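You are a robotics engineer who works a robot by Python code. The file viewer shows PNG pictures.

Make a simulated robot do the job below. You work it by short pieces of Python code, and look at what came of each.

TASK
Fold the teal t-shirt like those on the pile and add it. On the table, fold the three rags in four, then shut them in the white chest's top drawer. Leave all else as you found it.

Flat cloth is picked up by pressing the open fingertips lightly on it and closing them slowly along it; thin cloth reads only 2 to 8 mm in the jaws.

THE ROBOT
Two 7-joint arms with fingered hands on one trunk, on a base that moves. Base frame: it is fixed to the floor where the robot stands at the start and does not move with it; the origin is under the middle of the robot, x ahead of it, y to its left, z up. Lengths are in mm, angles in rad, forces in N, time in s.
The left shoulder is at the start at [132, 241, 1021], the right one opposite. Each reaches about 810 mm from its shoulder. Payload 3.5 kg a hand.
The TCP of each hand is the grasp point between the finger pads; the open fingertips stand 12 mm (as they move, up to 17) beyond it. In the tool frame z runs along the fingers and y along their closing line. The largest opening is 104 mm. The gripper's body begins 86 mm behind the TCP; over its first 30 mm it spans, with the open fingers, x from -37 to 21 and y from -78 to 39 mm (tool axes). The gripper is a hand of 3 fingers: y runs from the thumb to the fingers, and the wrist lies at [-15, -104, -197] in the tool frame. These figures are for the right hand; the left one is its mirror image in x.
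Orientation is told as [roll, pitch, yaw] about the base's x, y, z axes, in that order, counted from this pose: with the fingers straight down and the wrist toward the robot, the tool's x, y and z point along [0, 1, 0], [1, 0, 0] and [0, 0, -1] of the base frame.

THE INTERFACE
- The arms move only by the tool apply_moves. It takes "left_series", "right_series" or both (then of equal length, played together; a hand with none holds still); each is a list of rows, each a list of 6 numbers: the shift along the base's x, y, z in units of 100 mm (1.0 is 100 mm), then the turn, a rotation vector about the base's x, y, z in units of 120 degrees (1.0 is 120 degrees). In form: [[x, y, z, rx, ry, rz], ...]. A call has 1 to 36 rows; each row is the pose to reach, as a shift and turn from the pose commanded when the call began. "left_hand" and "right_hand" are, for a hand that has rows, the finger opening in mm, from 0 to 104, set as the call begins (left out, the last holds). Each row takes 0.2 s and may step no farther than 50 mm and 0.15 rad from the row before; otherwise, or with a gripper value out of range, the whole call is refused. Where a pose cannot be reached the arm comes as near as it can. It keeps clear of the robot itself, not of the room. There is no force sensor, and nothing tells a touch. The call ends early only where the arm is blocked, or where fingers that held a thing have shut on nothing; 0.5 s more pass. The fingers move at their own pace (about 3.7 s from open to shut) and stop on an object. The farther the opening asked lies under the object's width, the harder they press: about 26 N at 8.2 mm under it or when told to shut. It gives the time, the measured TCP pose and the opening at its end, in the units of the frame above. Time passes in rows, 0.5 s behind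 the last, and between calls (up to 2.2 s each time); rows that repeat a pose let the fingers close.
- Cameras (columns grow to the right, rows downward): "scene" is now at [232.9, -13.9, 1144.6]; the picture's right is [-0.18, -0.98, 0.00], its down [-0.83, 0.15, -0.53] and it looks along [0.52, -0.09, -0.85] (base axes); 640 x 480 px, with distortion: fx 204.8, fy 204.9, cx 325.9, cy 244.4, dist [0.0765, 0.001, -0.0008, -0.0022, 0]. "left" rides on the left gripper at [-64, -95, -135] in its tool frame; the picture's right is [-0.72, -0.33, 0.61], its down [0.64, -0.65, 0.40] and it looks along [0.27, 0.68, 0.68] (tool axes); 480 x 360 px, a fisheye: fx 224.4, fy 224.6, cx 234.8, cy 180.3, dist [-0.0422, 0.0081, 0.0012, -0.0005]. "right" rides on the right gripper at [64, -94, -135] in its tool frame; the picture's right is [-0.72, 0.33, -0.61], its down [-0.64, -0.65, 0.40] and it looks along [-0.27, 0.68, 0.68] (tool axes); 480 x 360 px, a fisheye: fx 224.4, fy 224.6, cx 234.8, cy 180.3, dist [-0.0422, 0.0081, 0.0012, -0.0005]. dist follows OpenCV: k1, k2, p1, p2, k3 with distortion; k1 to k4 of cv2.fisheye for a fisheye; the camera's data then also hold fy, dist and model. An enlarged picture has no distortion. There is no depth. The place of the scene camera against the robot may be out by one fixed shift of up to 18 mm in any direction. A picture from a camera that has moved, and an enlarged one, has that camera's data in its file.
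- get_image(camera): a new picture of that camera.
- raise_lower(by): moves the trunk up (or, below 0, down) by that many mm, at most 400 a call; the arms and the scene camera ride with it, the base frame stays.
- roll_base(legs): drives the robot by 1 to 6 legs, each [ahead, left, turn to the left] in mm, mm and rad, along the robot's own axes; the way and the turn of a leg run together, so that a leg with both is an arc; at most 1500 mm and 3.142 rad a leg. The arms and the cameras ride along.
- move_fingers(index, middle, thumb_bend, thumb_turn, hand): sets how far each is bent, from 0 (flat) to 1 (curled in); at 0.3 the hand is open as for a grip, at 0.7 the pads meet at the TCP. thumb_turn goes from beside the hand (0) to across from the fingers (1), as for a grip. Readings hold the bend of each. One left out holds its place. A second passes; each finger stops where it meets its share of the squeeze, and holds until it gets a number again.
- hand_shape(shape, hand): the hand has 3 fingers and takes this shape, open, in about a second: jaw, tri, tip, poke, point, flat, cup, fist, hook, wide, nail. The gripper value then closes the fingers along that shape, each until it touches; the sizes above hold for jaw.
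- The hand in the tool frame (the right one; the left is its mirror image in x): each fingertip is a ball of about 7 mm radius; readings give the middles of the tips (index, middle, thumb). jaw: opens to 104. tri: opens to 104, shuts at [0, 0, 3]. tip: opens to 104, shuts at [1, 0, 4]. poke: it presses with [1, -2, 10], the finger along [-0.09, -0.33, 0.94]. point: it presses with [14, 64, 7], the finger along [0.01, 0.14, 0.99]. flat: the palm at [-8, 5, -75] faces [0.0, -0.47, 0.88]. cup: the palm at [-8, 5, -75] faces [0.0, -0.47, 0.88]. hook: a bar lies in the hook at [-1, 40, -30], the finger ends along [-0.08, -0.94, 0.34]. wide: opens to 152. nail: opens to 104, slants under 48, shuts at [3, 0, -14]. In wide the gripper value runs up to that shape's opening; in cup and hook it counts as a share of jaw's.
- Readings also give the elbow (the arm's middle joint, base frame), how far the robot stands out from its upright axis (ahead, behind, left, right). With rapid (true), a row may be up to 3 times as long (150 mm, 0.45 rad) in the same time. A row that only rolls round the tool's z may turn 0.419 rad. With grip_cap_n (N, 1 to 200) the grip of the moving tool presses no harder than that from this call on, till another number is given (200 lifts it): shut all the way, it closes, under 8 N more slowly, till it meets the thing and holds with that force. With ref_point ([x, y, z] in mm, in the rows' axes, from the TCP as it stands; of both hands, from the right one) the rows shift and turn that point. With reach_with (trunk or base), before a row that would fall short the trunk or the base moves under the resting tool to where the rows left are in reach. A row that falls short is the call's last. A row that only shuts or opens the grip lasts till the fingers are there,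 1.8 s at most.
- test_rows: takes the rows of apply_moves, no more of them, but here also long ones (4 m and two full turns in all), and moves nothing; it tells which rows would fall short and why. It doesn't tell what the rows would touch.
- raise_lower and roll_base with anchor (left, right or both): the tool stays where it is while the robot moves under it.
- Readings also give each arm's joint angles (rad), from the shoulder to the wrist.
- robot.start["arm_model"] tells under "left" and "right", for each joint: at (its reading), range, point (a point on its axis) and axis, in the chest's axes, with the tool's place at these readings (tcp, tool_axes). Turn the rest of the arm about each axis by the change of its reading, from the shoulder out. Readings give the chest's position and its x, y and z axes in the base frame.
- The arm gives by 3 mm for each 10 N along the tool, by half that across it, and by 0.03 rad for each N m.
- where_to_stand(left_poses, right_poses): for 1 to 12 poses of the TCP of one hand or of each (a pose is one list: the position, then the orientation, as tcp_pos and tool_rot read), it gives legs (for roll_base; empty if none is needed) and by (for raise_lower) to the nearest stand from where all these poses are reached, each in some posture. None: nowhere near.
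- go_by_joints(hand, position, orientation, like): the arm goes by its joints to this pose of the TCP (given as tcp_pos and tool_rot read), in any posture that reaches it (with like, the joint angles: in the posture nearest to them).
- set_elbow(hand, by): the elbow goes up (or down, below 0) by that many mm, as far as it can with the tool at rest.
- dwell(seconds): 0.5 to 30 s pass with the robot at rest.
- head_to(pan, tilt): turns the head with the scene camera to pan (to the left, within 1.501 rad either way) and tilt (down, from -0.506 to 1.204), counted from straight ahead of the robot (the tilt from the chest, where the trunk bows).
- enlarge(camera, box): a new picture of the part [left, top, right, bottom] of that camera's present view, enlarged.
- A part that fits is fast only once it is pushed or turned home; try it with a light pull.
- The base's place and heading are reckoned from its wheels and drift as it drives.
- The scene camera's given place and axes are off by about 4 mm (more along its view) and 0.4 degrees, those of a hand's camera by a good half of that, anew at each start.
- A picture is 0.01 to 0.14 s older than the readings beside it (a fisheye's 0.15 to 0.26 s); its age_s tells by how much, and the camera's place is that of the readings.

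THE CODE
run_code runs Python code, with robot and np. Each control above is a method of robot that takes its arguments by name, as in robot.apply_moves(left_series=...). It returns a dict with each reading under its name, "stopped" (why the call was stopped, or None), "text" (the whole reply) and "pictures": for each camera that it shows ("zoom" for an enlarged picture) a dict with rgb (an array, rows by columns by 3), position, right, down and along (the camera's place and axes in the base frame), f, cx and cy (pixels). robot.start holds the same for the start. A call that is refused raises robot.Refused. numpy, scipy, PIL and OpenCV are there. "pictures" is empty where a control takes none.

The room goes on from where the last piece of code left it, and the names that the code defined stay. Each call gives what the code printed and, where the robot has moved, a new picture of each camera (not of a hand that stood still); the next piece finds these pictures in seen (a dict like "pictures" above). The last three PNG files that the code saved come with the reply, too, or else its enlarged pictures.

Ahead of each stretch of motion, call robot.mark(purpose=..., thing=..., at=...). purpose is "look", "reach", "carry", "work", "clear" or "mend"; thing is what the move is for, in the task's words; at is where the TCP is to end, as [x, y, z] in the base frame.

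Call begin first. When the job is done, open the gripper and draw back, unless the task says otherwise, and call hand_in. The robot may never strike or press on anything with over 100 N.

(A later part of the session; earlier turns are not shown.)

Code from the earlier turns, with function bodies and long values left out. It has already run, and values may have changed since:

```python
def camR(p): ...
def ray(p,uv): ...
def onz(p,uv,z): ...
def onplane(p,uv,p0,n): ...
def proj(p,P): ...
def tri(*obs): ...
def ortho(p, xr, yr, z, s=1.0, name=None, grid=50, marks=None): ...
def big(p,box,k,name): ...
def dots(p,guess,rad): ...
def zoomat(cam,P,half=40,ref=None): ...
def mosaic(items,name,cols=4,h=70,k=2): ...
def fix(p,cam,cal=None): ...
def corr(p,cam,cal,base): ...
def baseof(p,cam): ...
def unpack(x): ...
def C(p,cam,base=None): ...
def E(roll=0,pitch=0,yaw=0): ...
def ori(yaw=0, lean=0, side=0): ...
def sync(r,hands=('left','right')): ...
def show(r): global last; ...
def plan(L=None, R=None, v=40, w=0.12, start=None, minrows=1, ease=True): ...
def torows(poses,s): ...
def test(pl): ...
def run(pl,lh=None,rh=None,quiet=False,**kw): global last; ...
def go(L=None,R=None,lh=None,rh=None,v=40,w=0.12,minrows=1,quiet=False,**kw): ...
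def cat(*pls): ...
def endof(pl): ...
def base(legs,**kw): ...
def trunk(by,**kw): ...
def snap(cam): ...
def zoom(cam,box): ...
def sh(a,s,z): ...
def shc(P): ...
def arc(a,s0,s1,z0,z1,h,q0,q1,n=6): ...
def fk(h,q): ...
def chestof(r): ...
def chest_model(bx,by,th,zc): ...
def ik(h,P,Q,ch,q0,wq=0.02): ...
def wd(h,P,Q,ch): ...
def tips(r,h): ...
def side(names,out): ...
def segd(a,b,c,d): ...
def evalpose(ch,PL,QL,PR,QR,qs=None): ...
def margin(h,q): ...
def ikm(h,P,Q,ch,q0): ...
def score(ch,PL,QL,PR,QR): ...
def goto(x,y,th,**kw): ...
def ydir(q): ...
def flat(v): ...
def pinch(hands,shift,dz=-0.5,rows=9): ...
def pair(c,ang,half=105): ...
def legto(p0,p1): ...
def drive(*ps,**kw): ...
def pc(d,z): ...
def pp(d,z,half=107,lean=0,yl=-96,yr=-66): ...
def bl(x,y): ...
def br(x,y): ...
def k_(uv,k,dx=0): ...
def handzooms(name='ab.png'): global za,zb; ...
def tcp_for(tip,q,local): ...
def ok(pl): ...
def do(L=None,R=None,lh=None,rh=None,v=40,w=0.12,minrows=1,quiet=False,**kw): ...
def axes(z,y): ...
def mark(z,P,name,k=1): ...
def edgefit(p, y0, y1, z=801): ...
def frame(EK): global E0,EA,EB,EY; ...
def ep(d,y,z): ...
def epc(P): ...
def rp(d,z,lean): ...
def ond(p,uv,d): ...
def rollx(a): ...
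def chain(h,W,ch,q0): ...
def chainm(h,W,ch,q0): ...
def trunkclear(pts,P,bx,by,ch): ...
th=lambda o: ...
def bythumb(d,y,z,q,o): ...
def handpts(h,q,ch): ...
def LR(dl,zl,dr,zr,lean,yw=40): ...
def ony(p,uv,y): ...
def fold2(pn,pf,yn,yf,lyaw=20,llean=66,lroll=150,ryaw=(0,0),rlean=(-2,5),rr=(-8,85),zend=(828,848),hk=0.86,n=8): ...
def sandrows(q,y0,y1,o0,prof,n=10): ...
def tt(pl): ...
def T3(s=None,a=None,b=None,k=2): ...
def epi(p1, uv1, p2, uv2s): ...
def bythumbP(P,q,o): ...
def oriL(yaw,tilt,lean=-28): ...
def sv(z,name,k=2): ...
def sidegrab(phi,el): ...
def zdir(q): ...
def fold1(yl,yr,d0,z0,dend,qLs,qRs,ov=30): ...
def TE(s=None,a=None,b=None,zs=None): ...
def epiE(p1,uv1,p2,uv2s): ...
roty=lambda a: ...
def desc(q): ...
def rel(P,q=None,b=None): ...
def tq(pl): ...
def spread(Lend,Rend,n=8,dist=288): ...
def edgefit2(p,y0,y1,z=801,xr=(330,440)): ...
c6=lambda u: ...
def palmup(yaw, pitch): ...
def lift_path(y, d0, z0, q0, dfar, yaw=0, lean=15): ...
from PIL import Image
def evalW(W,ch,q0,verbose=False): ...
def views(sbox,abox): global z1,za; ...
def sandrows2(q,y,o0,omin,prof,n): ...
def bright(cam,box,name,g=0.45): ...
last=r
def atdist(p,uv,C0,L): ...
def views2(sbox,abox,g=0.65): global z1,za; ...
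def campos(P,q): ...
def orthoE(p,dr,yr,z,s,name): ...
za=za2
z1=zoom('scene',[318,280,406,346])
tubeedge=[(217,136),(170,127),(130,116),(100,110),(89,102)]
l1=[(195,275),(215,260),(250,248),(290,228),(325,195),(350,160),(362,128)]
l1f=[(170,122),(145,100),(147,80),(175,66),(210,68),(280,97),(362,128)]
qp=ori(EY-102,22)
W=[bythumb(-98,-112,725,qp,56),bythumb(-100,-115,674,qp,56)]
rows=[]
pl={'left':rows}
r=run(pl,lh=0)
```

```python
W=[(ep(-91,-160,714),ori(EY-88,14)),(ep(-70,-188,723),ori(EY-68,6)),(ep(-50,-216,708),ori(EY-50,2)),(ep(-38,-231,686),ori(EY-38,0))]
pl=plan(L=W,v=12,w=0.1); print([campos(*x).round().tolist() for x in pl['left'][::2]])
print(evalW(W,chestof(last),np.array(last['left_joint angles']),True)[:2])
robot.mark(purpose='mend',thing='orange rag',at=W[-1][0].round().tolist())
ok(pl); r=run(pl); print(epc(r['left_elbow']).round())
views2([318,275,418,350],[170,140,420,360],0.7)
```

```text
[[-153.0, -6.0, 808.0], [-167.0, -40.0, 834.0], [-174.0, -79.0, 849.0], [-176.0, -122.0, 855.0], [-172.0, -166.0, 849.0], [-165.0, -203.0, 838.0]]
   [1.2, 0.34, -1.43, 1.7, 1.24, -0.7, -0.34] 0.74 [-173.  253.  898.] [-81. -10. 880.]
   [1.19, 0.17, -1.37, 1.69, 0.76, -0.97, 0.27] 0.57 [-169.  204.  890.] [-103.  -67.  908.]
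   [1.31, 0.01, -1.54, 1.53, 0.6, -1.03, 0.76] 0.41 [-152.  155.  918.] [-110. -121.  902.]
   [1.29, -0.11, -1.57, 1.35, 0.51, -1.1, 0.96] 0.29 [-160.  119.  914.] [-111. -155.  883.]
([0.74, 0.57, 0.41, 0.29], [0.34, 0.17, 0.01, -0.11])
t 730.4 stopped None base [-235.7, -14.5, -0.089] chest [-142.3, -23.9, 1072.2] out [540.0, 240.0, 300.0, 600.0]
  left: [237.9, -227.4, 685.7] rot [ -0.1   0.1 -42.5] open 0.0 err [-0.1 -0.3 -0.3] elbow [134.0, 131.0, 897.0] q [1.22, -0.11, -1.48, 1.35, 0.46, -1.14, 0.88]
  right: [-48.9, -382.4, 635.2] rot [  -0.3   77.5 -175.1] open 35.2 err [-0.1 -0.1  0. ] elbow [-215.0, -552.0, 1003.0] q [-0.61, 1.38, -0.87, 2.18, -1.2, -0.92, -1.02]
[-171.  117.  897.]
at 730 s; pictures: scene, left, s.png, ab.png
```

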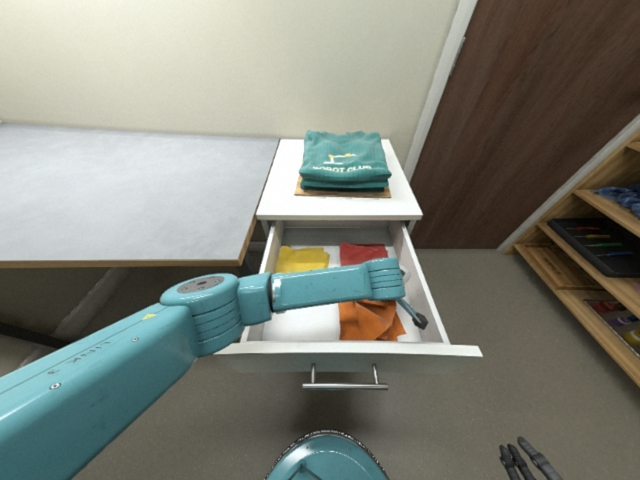

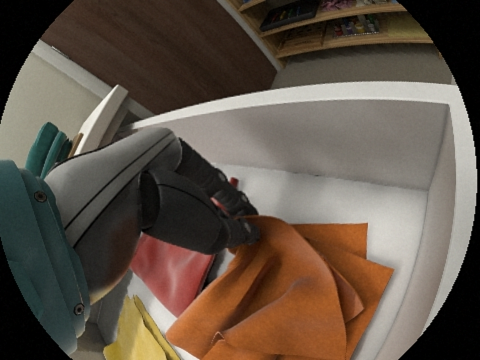

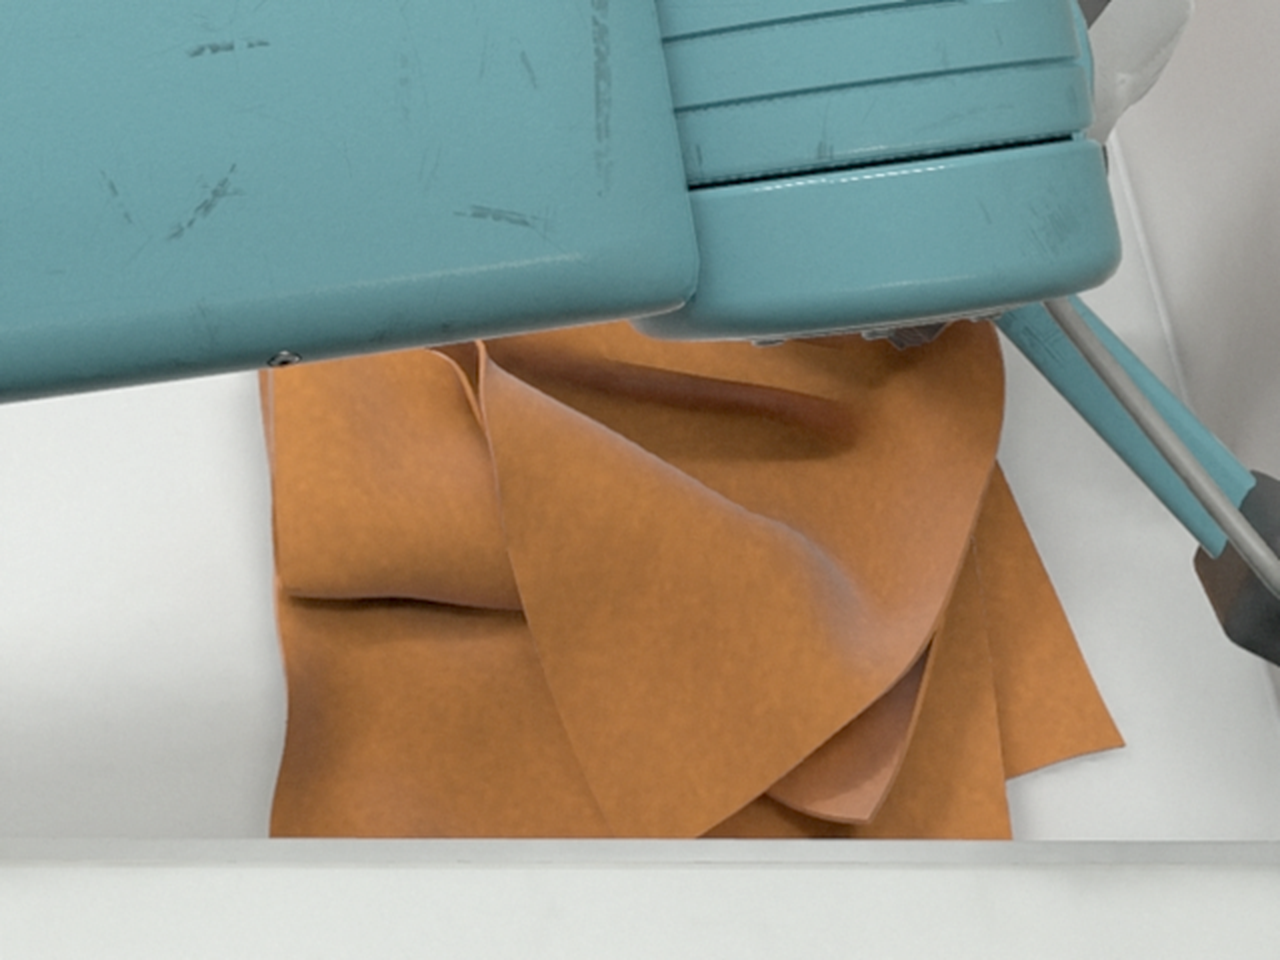

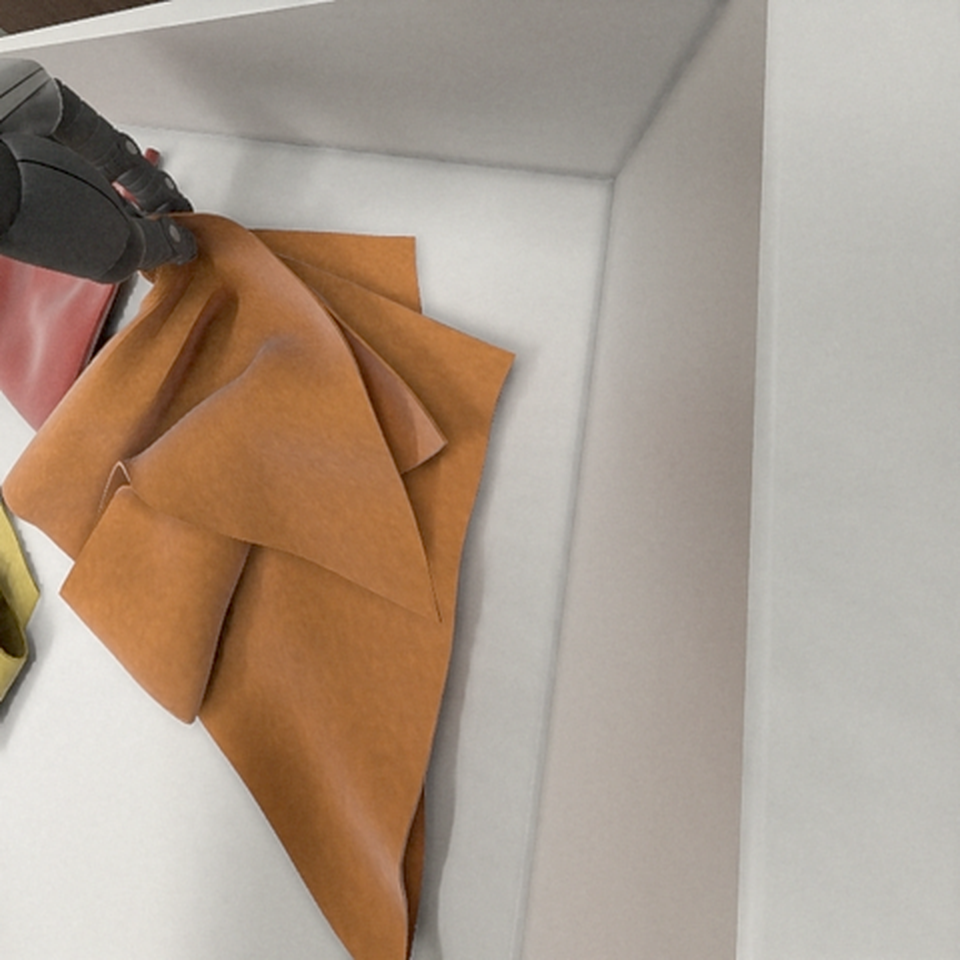

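```python
orthoE(snap('left'),(-190,40),(-300,-40),655,4,'b.png')
print(epc(np.array(za['position'])).round(),[epc(t).round() for t in tips(last,'left')])
zb=bright('left',[190,180,310,300],'ab.png',0.6)
```

```text
[-150. -223.  820.] [array([ -38., -239.,  681.]), array([ -29., -222.,  682.]), array([ -46., -227.,  682.])]
at 730 s; pictures: b.png, ab.png
```

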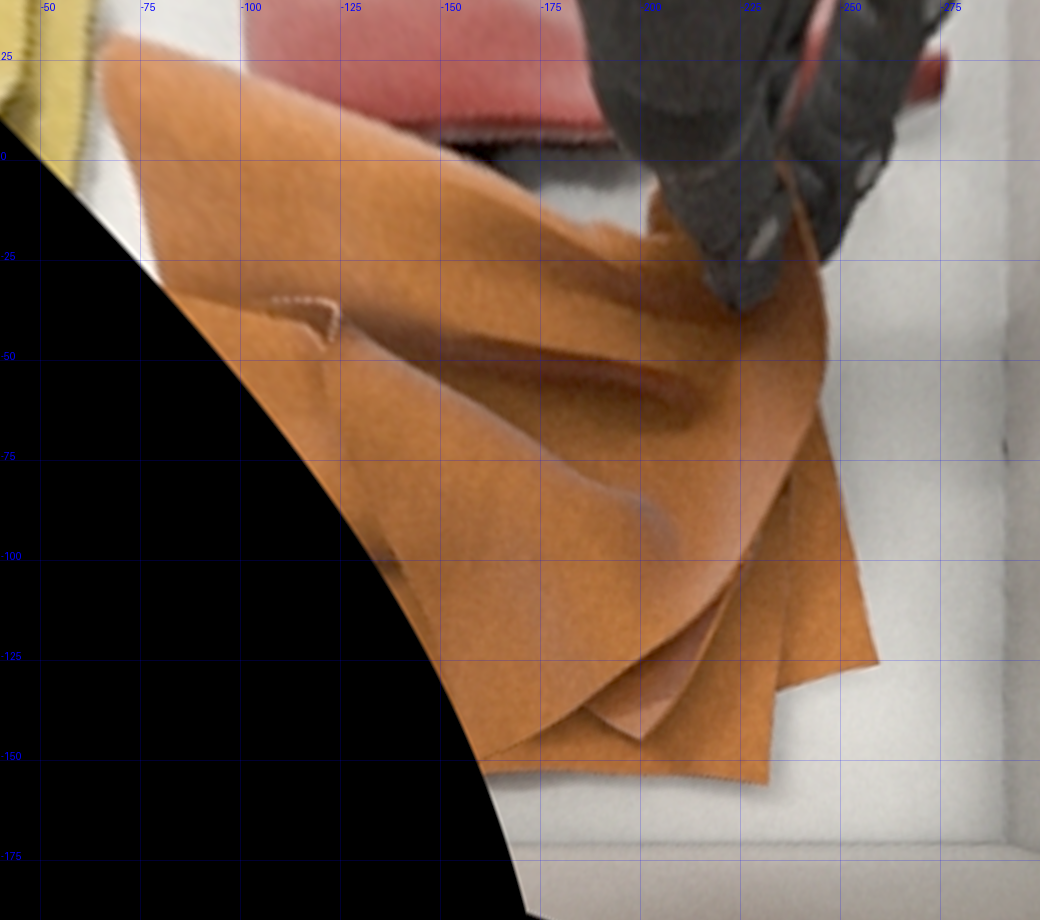

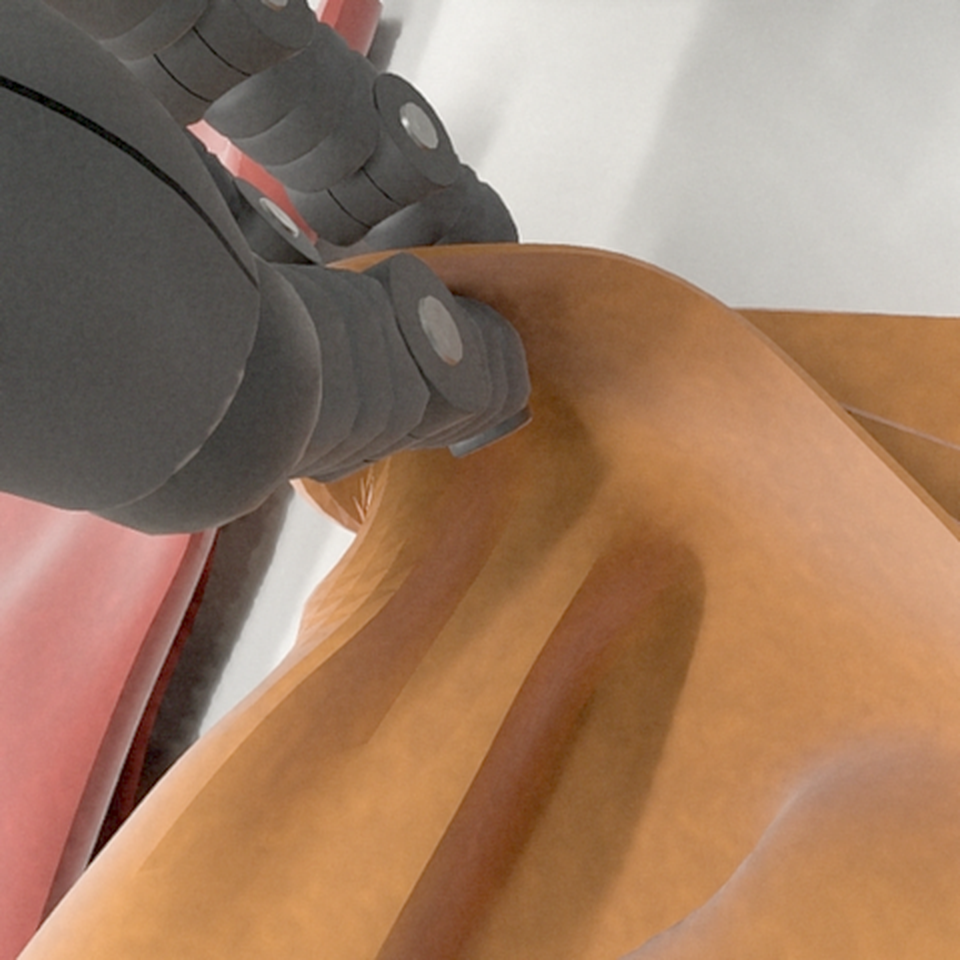

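```python
r=do(L=[(ep(-16,-228,682),ori(EY-25,0))],v=10,quiet=True)
q=ori(EY-25,0)
rows=[bythumb(np.interp(t,[0,0.5,1.0],[-24,-22,-12]),np.interp(t,[0,1.0],[-224,-228]),np.interp(t,[0,1.0],[679,681]),q,min(28*t,20)) for t in np.arange(1,7)*0.2]
pl=cat({'left':rows},plan(L=[(ep(0,-232,720),q),(ep(-30,-205,770),ori(EY-55,6))],v=[15,22],start={'left':rows[-1]}))
ok(pl); r=run(pl,lh=20); print(epc(r['left_elbow']).round())
views2([318,275,418,350],[200,160,440,360],0.7)
orthoE(snap('left'),(-190,40),(-300,-40),655,4,'b.png'); print(epc(np.array(za['position'])).round())
```

```text
t 734.6 stopped None base [-235.7, -14.5, -0.089] chest [-142.5, -24.0, 1072.5] out [540.0, 240.0, 300.0, 600.0]
  left: [248.0, -201.7, 770.2] rot [  0.1  -5.9 -59.6] open 22.1 err [-0.1  0.2  0.2] elbow [178.0, 192.0, 957.0] q [1.45, 0.1, -1.52, 1.63, 0.75, -0.99, 0.69]
  right: [-48.9, -382.6, 635.0] rot [  -0.3   77.5 -175.1] open 35.2 err [-0.1 -0.3 -0.2] elbow [-216.0, -552.0, 1003.0] q [-0.61, 1.38, -0.87, 2.18, -1.2, -0.92, -1.02]
[-132.  182.  957.]
[-143. -153.  894.]
at 735 s; pictures: scene, left, s.png, ab.png, b.png
```

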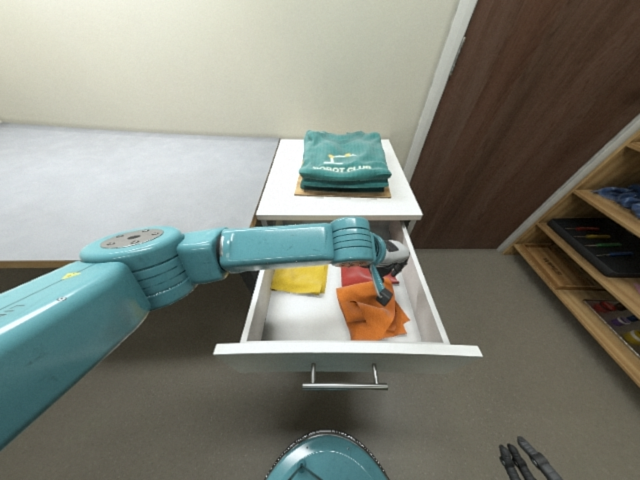

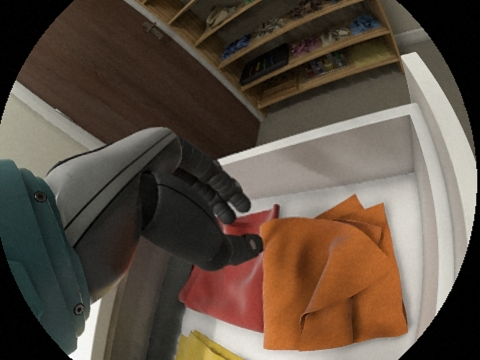

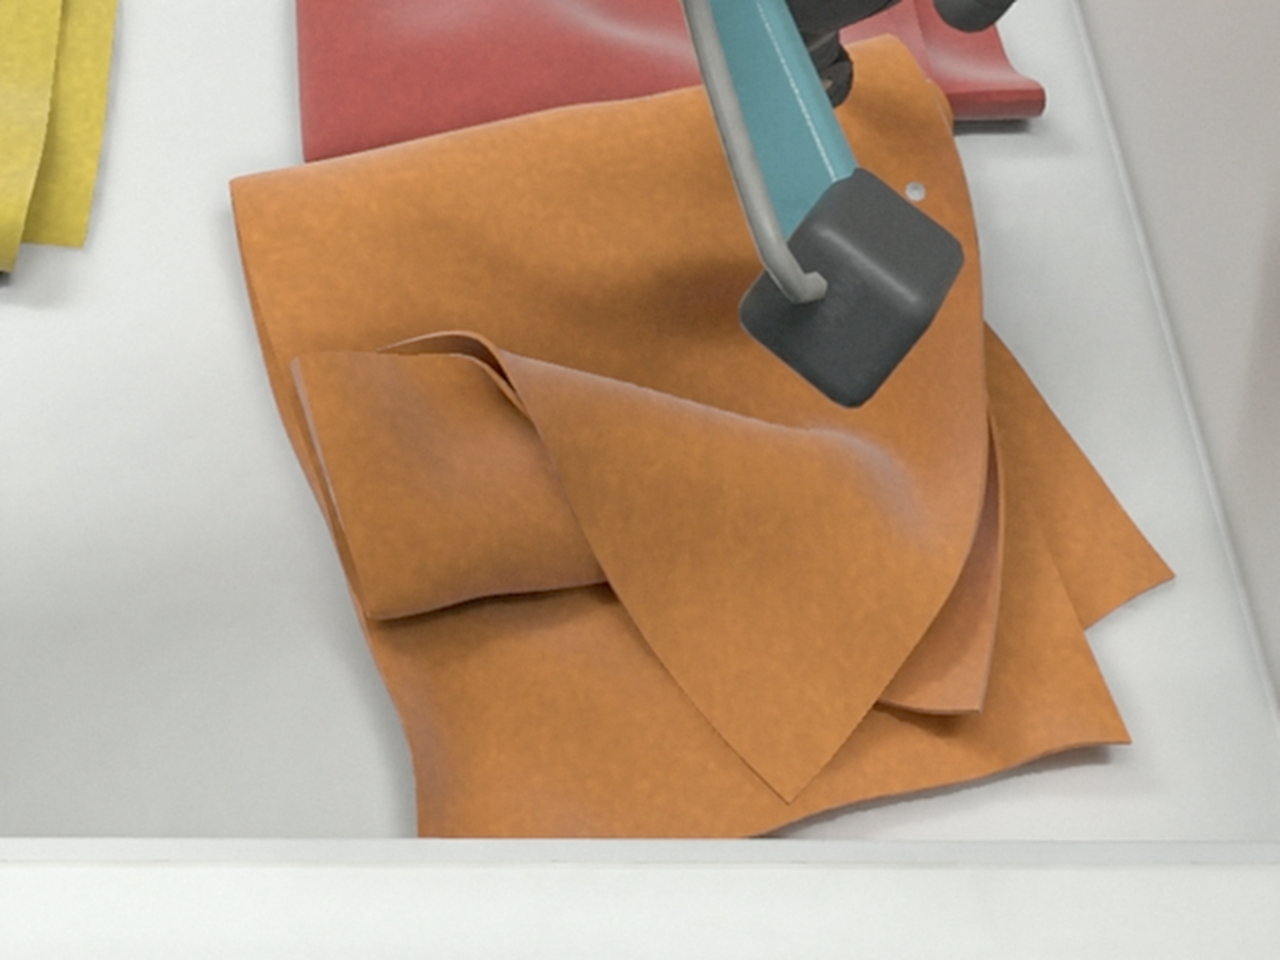

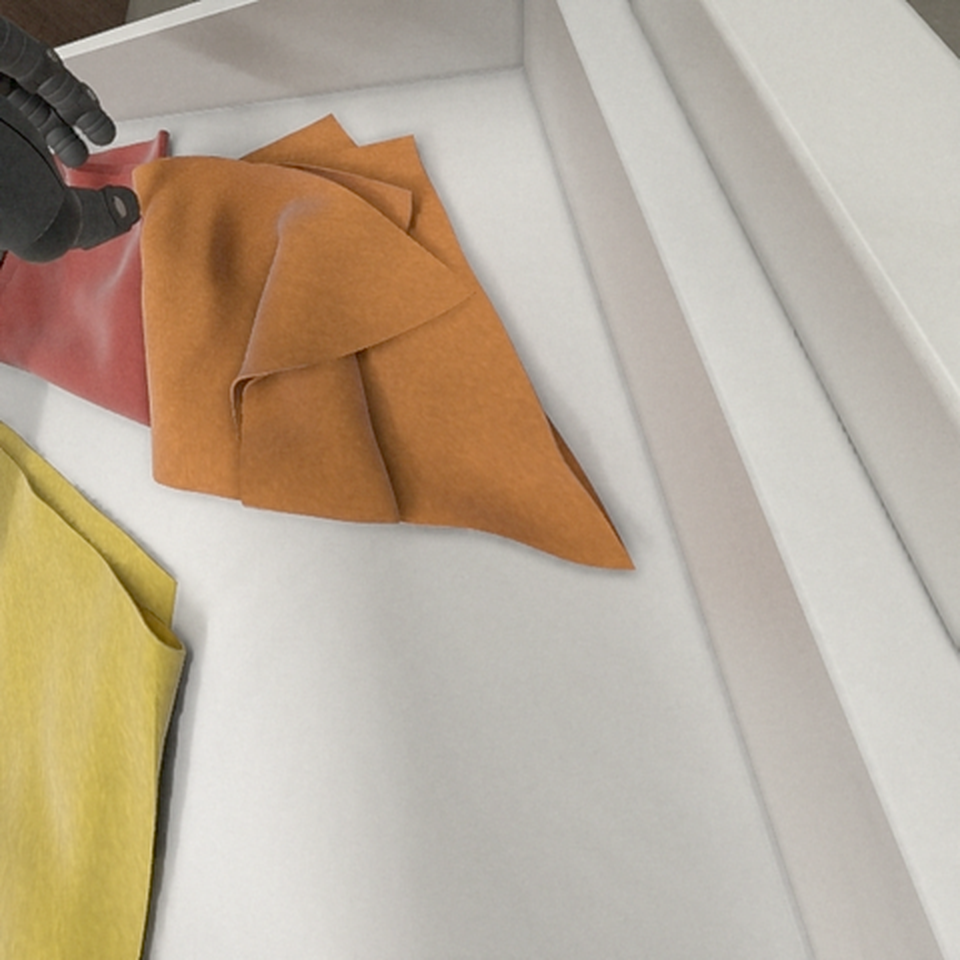

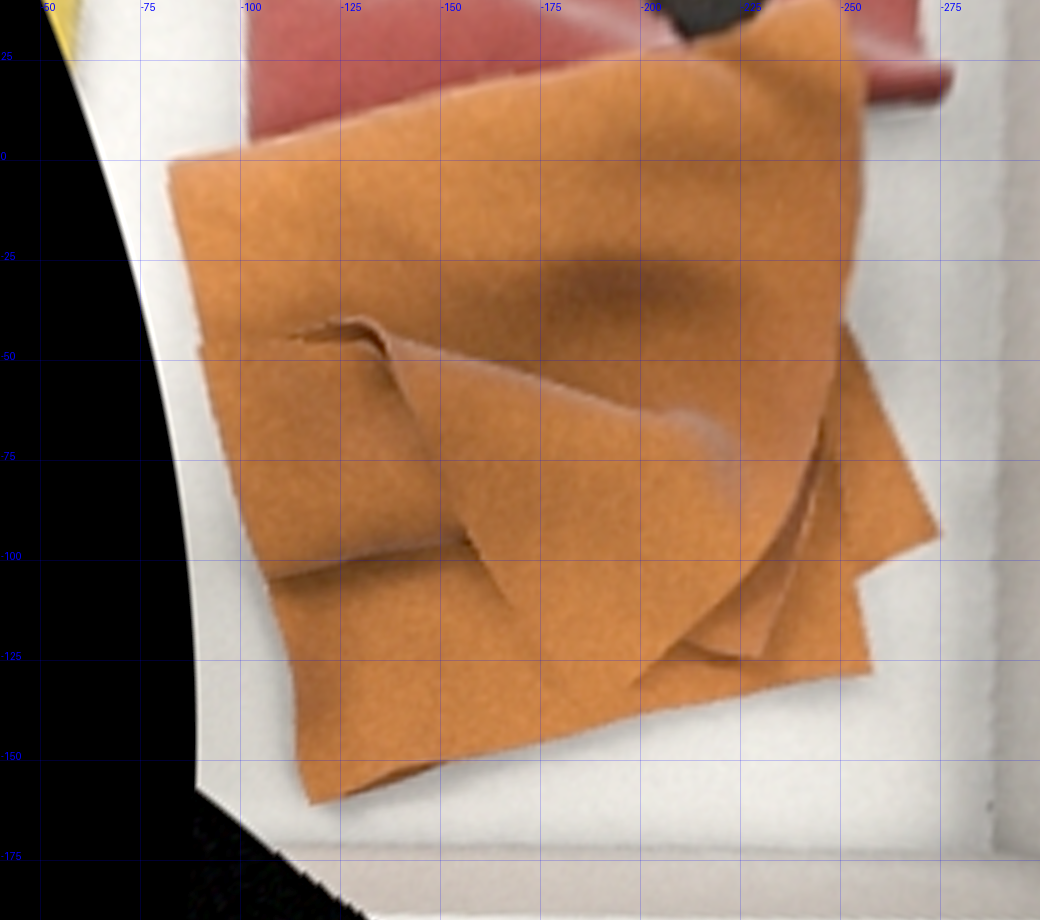

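```python
z1=zoom('scene',[330,282,386,324]); za=zoom('left',[255,280,365,360])
for z,n in((z1,'s.png'),(za,'ab.png')):
    im=(255*(z['rgb']/255.)**0.7).astype(np.uint8)
    Image.fromarray(im).resize((im.shape[1]*2,im.shape[0]*2),Image.LANCZOS).save(n)
print(epc(np.array(z1['position'])).round())
```

```text
[-303.  -56. 1198.]
at 735 s; pictures: s.png, ab.png
```

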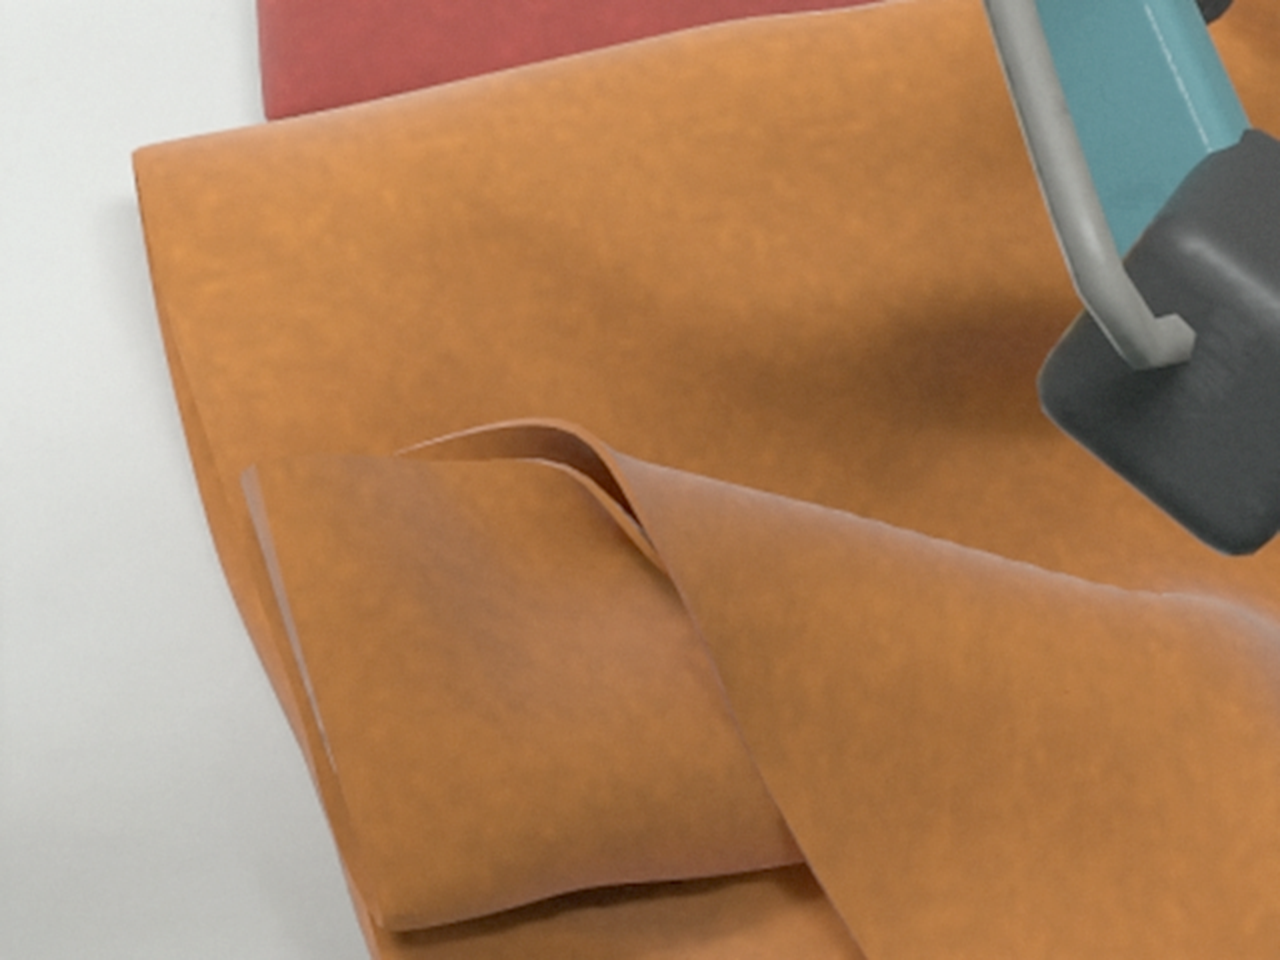

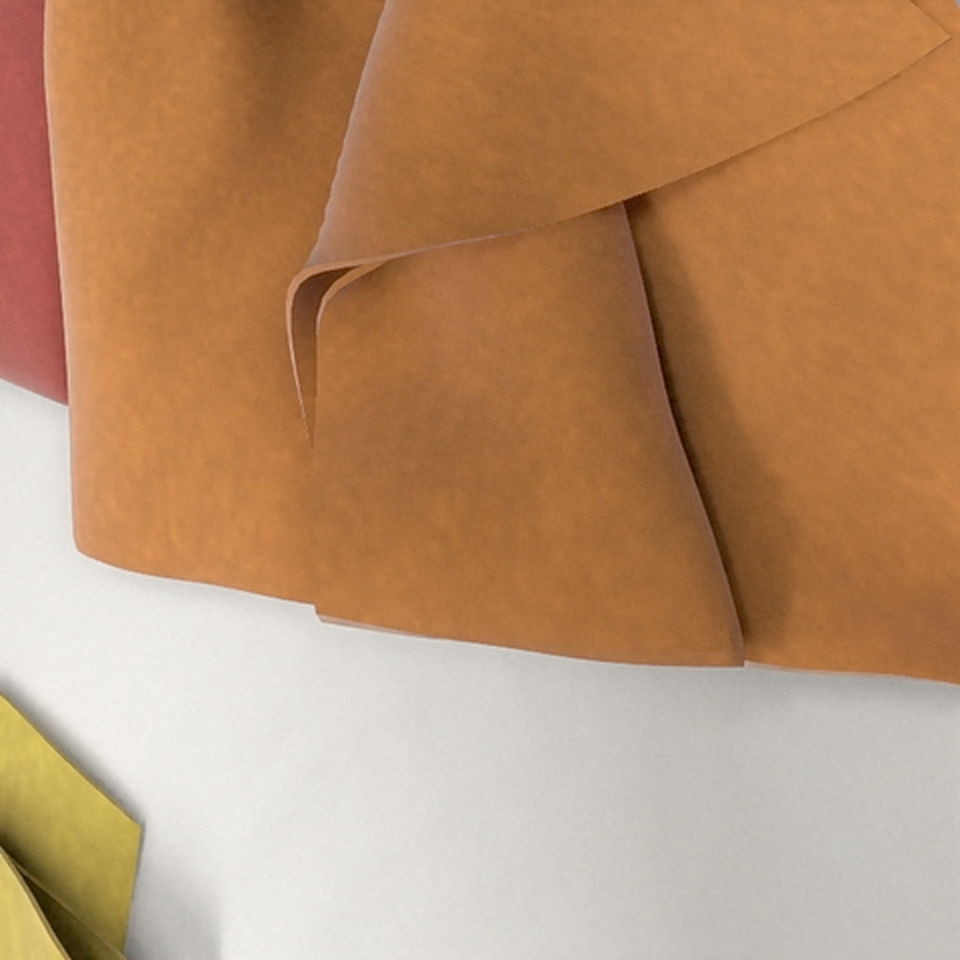

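```python
print('fold corner'); TE((133,152),(77,550))
print('wing corner'); TE((243,472),(321,622)); TE((256,465),(316,608))
print('wing fold at bottom'); TE((385,928),(744,665))
print('L1 emerges'); TE((397,455),(314,445))
print('L1 crosses fold'); TE((805,860),(625,202))
l1=[(314,445),(295,380),(287,320),(295,280),(330,264),(400,255),(500,235),(625,202)]
for uv in [(470,430),(540,421),(590,435),(625,475),(680,590)]: epiE(z1,uv,za,l1)
l2=[(316,608),(315,450),(317,340),(328,295),(360,272),(385,260)]
for uv in [(540,459),(590,480),(640,530)]: epiE(z1,uv,za,l2)
for uv in [(133,152),(180,390),(240,610),(300,730),(350,880)]: print(uv,epc(onz(z1,k_(uv,2),655)).round())
```

```text
fold corner
[ -4.7 -84.6 663.8] [0.8 0.8]
wing corner
[-55.1 -95.4 679.1] [0.5 0.5]
[-54.7 -96.9 680.1] [0.5 0.5]
wing fold at bottom
[-105.3 -109.1  671.4] [0.2 0.2]
L1 emerges
[ -51.2 -114.2  674.5] [0.9 0.9]
L1 crosses fold
[ -96.5 -157.3  668.6] [0.1 0.1]
(470, 430) [ -35.8 -126.2  650. ] [0.7 0.7]
(540, 421) [ -51.1 -130.1  684.3] [0.4 0.4]
(590, 435) [ -52.5 -135.7  684.3] [0. 0.]
(625, 475) [ -57.9 -139.2  685. ] [0. 0.]
(680, 590) [ -71.1 -144.3  683.4] [0. 0.]
(540, 459) [ -61.6 -127.8  697. ] [0. 0.]
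(590, 480) [ -57.6 -135.3  683.3] [0. 0.]
(640, 530) [ -63.9 -140.4  683.5] [0. 0.]
(133, 152) [  1. -85. 655.]
(180, 390) [-32. -90. 655.]
(240, 610) [-61. -96. 655.]
(300, 730) [ -76. -102.  655.]
(350, 880) [ -93. -107.  655.]
at 735 s; pictures: none, as the robot has not moved
```

```python
qw=ori(EY-88,22,-10)
W=[(ep(-55,-130,760),ori(EY-78,14,-6)),bythumb(-68,-82,705,qw,28),bythumb(-68,-83,672,qw,28)]
pl=plan(L=W,v=[26,20,10],w=0.11); print([campos(*x).round().tolist() for x in pl['left'][::2]])
print(evalW(W,chestof(last),np.array(last['left_joint angles']),True)[:2])
robot.mark(purpose='mend',thing='orange rag',at=W[-1][0].round().tolist())
cs=np.array([campos(*x) for x in pl['left']]); print(((cs[:,0]>-150)|(cs[:,2]>804)).all())
```

```text
[[-151.0, -111.0, 899.0], [-144.0, -47.0, 890.0], [-131.0, 5.0, 873.0], [-118.0, 45.0, 827.0], [-113.0, 50.0, 802.0], [-113.0, 49.0, 786.0]]
   [1.41, 0.44, -1.51, 1.73, 1.41, -0.63, -0.17] 0.79 [-152.  282.  952.] [-51.  23. 924.]
   [1.27, 0.48, -1.48, 1.53, 2.02, -0.67, -0.99] 0.84 [-175.  295.  920.] [-24.  69. 854.]
   [1.2, 0.45, -1.47, 1.44, 2.04, -0.68, -1.09] 0.82 [-182.  284.  902.] [-24.  68. 821.]
([0.79, 0.84, 0.82], [0.44, 0.48, 0.45])
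True
at 735 s; pictures: none, as the robot has not moved
```

```python
ok(pl); r=run(pl,lh=28); print(epc(r['left_elbow']).round(),[epc(t).round() for t in tips(last,'left')])
views2([318,280,406,346],[190,160,350,320],0.7)
```

```text
t 737.3 stopped None base [-235.7, -14.5, -0.089] chest [-142.7, -23.9, 1073.2] out [560.0, 240.0, 410.0, 600.0]
  left: [219.9, -97.2, 682.7] rot [ -9.9 -22.1 -92.6] open 28.2 err [ 0.1 -0.7 -0.3] elbow [130.0, 297.0, 893.0] q [1.15, 0.44, -1.39, 1.43, 1.97, -0.72, -1.06]
  right: [-48.8, -382.5, 635.1] rot [  -0.3   77.5 -175.1] open 35.2 err [ 0.  -0.2 -0.1] elbow [-216.0, -552.0, 1003.0] q [-0.6, 1.38, -0.87, 2.18, -1.2, -0.92, -1.02]
[-188.  283.  893.] [array([ -73., -123.,  688.]), array([ -56., -125.,  685.]), array([-68., -83., 671.])]
at 737 s; pictures: scene, left, s.png, ab.png
```

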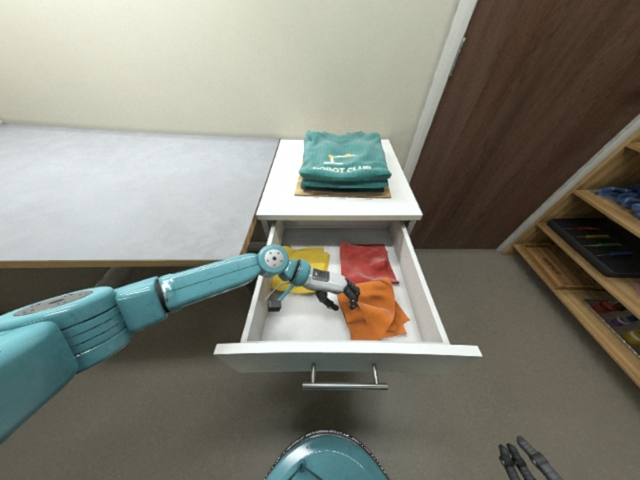

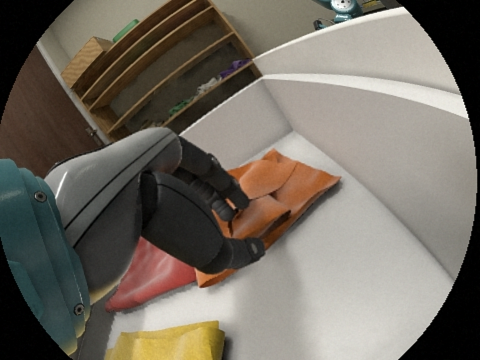

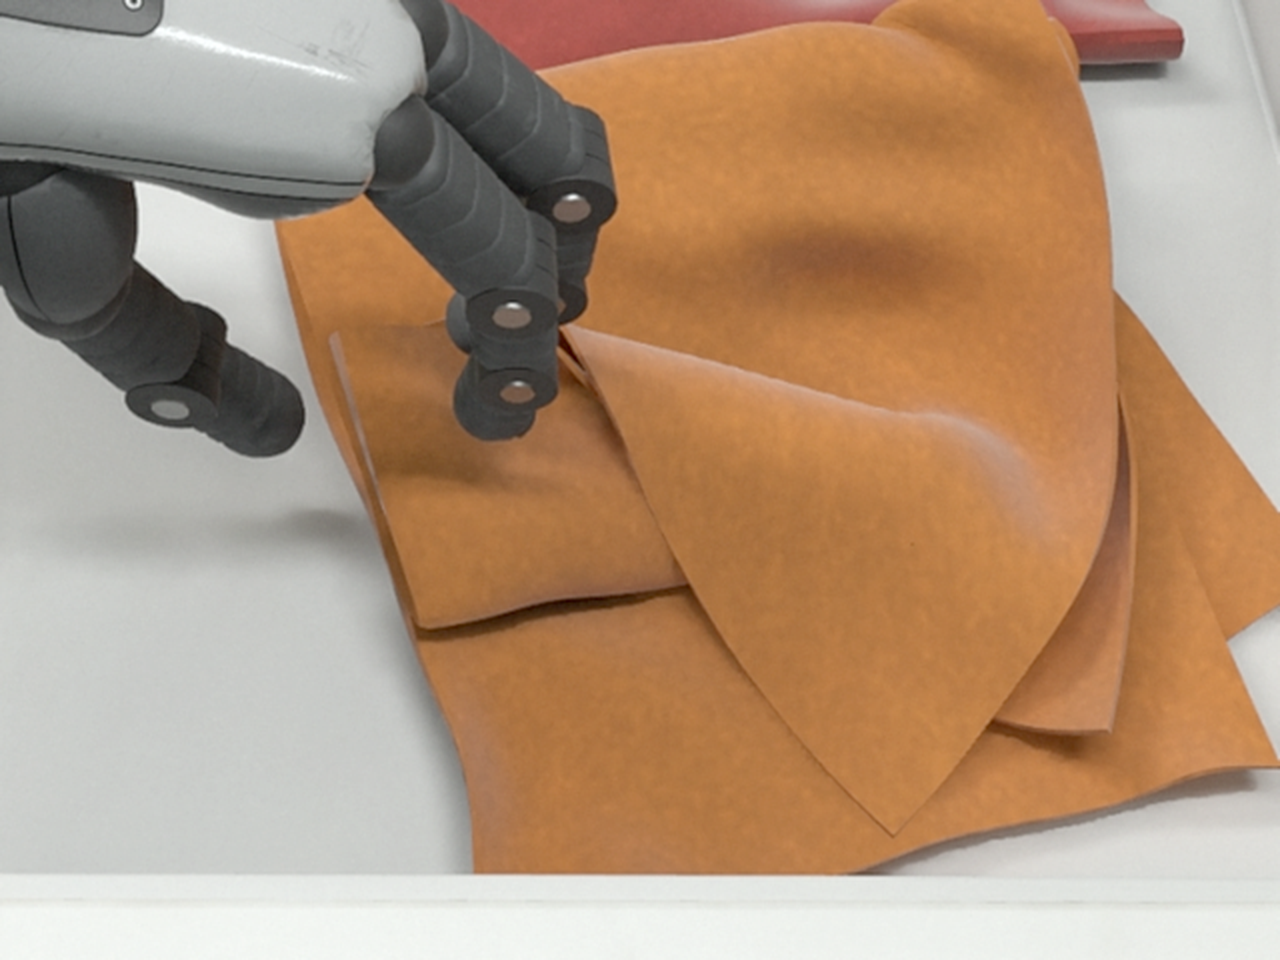

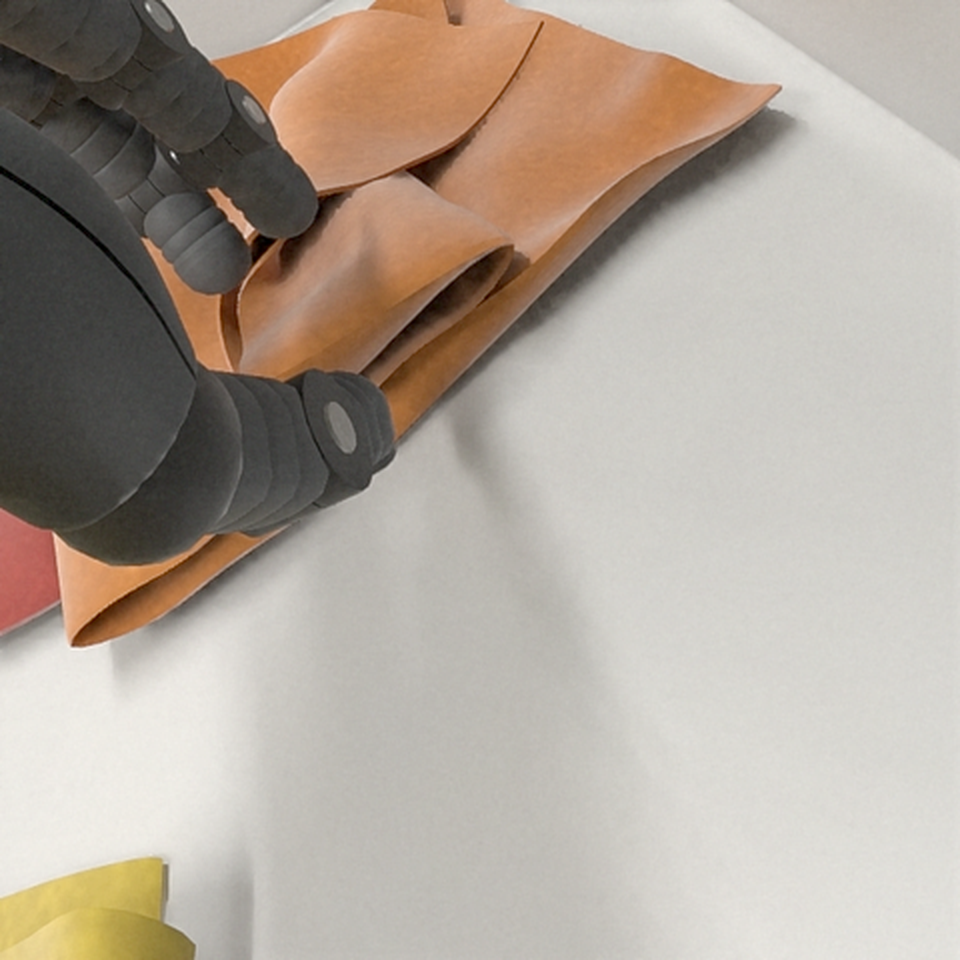

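```python
TE((420,626),(514,247)); TE((893,835),(543,22)); TE((278,222),(74,646))
def edgeat(p1,uv1s,p2,uv2s):
    for uv in uv1s: epiE(p1,uv,p2,uv2s)
wingS=[(331,340),(355,410),(383,510),(410,600),(420,626)]
print('wing lower rim'); edgeat(za,[(450,282),(410,320),(375,360)],z1,wingS)
mainS=[(300,300),(325,380),(355,455),(385,535),(410,610)]
print('main top rim'); edgeat(za,[(470,312),(425,350),(385,382)],z1,mainS)
print('lower pair rim'); edgeat(za,[(520,315),(460,375),(410,425)],z1,[(300,330),(325,420),(360,510),(400,600),(430,680),(455,735)])
for t in tips(last,'left'): print((proj(z1,t[None])[0]*2).round(),(proj(za,t[None])[0]*2).round())
```

```text
[-102.3 -109.6  662.9] [0.5 0.5]
[-134.9 -190.2  652.2] [0.5 0.5]
[-10.8 -85.5 655.9] [7.9 7.9]
wing lower rim
(450, 282) [ -90.5 -106.1  666. ] [0. 0.]
(410, 320) [ -81.1 -104.1  665. ] [0.1 0.1]
(375, 360) [ -72.  -102.7  662.6] [0. 0.]
main top rim
(470, 312) [ -90.  -106.9  657.4] [0. 0.]
(425, 350) [ -79.9 -103.9  657.8] [0. 0.]
(385, 382) [ -71.3 -101.2  658.5] [0. 0.]
lower pair rim
(520, 315) [ -96.6 -109.2  649. ] [0. 0.]
(460, 375) [ -82.1 -104.3  648.4] [0.1 0.1]
(410, 425) [-70.  -99.9 648.3] [0.1 0.1]
[494. 409.] [284. 200.]
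[492. 326.] [216. 252.]
[266. 425.] [350. 420.]
at 737 s; pictures: none, as the robot has not moved
```

```python
r=do(L=[bythumb(-75,-89,665.5,qw,28),bythumb(-75,-98,665.5,qw,28)],v=7,quiet=True)
rows=[bythumb(-75,np.interp(t,[0,0.5,1.0],[-98,-109,-113]),np.interp(t,[0,0.4,1.0],[665.5,667,677]),qw,max(0,28-28*t)) for t in np.arange(1,8)*0.2]
pl={'left':rows}; ok(pl); r=run(pl,lh=0)
print([epc(t).round() for t in tips(last,'left')],last['left_fingertips'])
views2([318,280,406,346],[190,160,350,320],0.7)
```

```text
t 740.2 stopped None base [-235.7, -14.5, -0.089] chest [-142.8, -23.9, 1073.2] out [550.0, 240.0, 400.0, 600.0]
  left: [211.1, -113.2, 683.0] rot [ -9.9 -22.  -92.6] open 0.0 err [ 0.1 -0.4  0.3] elbow [131.0, 288.0, 891.0] q [1.15, 0.41, -1.41, 1.44, 1.93, -0.68, -1.01]
  right: [-48.9, -382.5, 635.1] rot [  -0.3   77.5 -175.1] open 35.2 err [-0.1 -0.2 -0.1] elbow [-216.0, -552.0, 1003.0] q [-0.6, 1.38, -0.87, 2.18, -1.2, -0.92, -1.02]
[array([ -82., -120.,  681.]), array([ -62., -124.,  677.]), array([ -73., -114.,  677.])] [[-7.5, -0.1, 3.0], [13.1, 2.1, 4.6], [2.1, -7.2, 3.0]]
at 741 s; pictures: scene, left, s.png, ab.png
```

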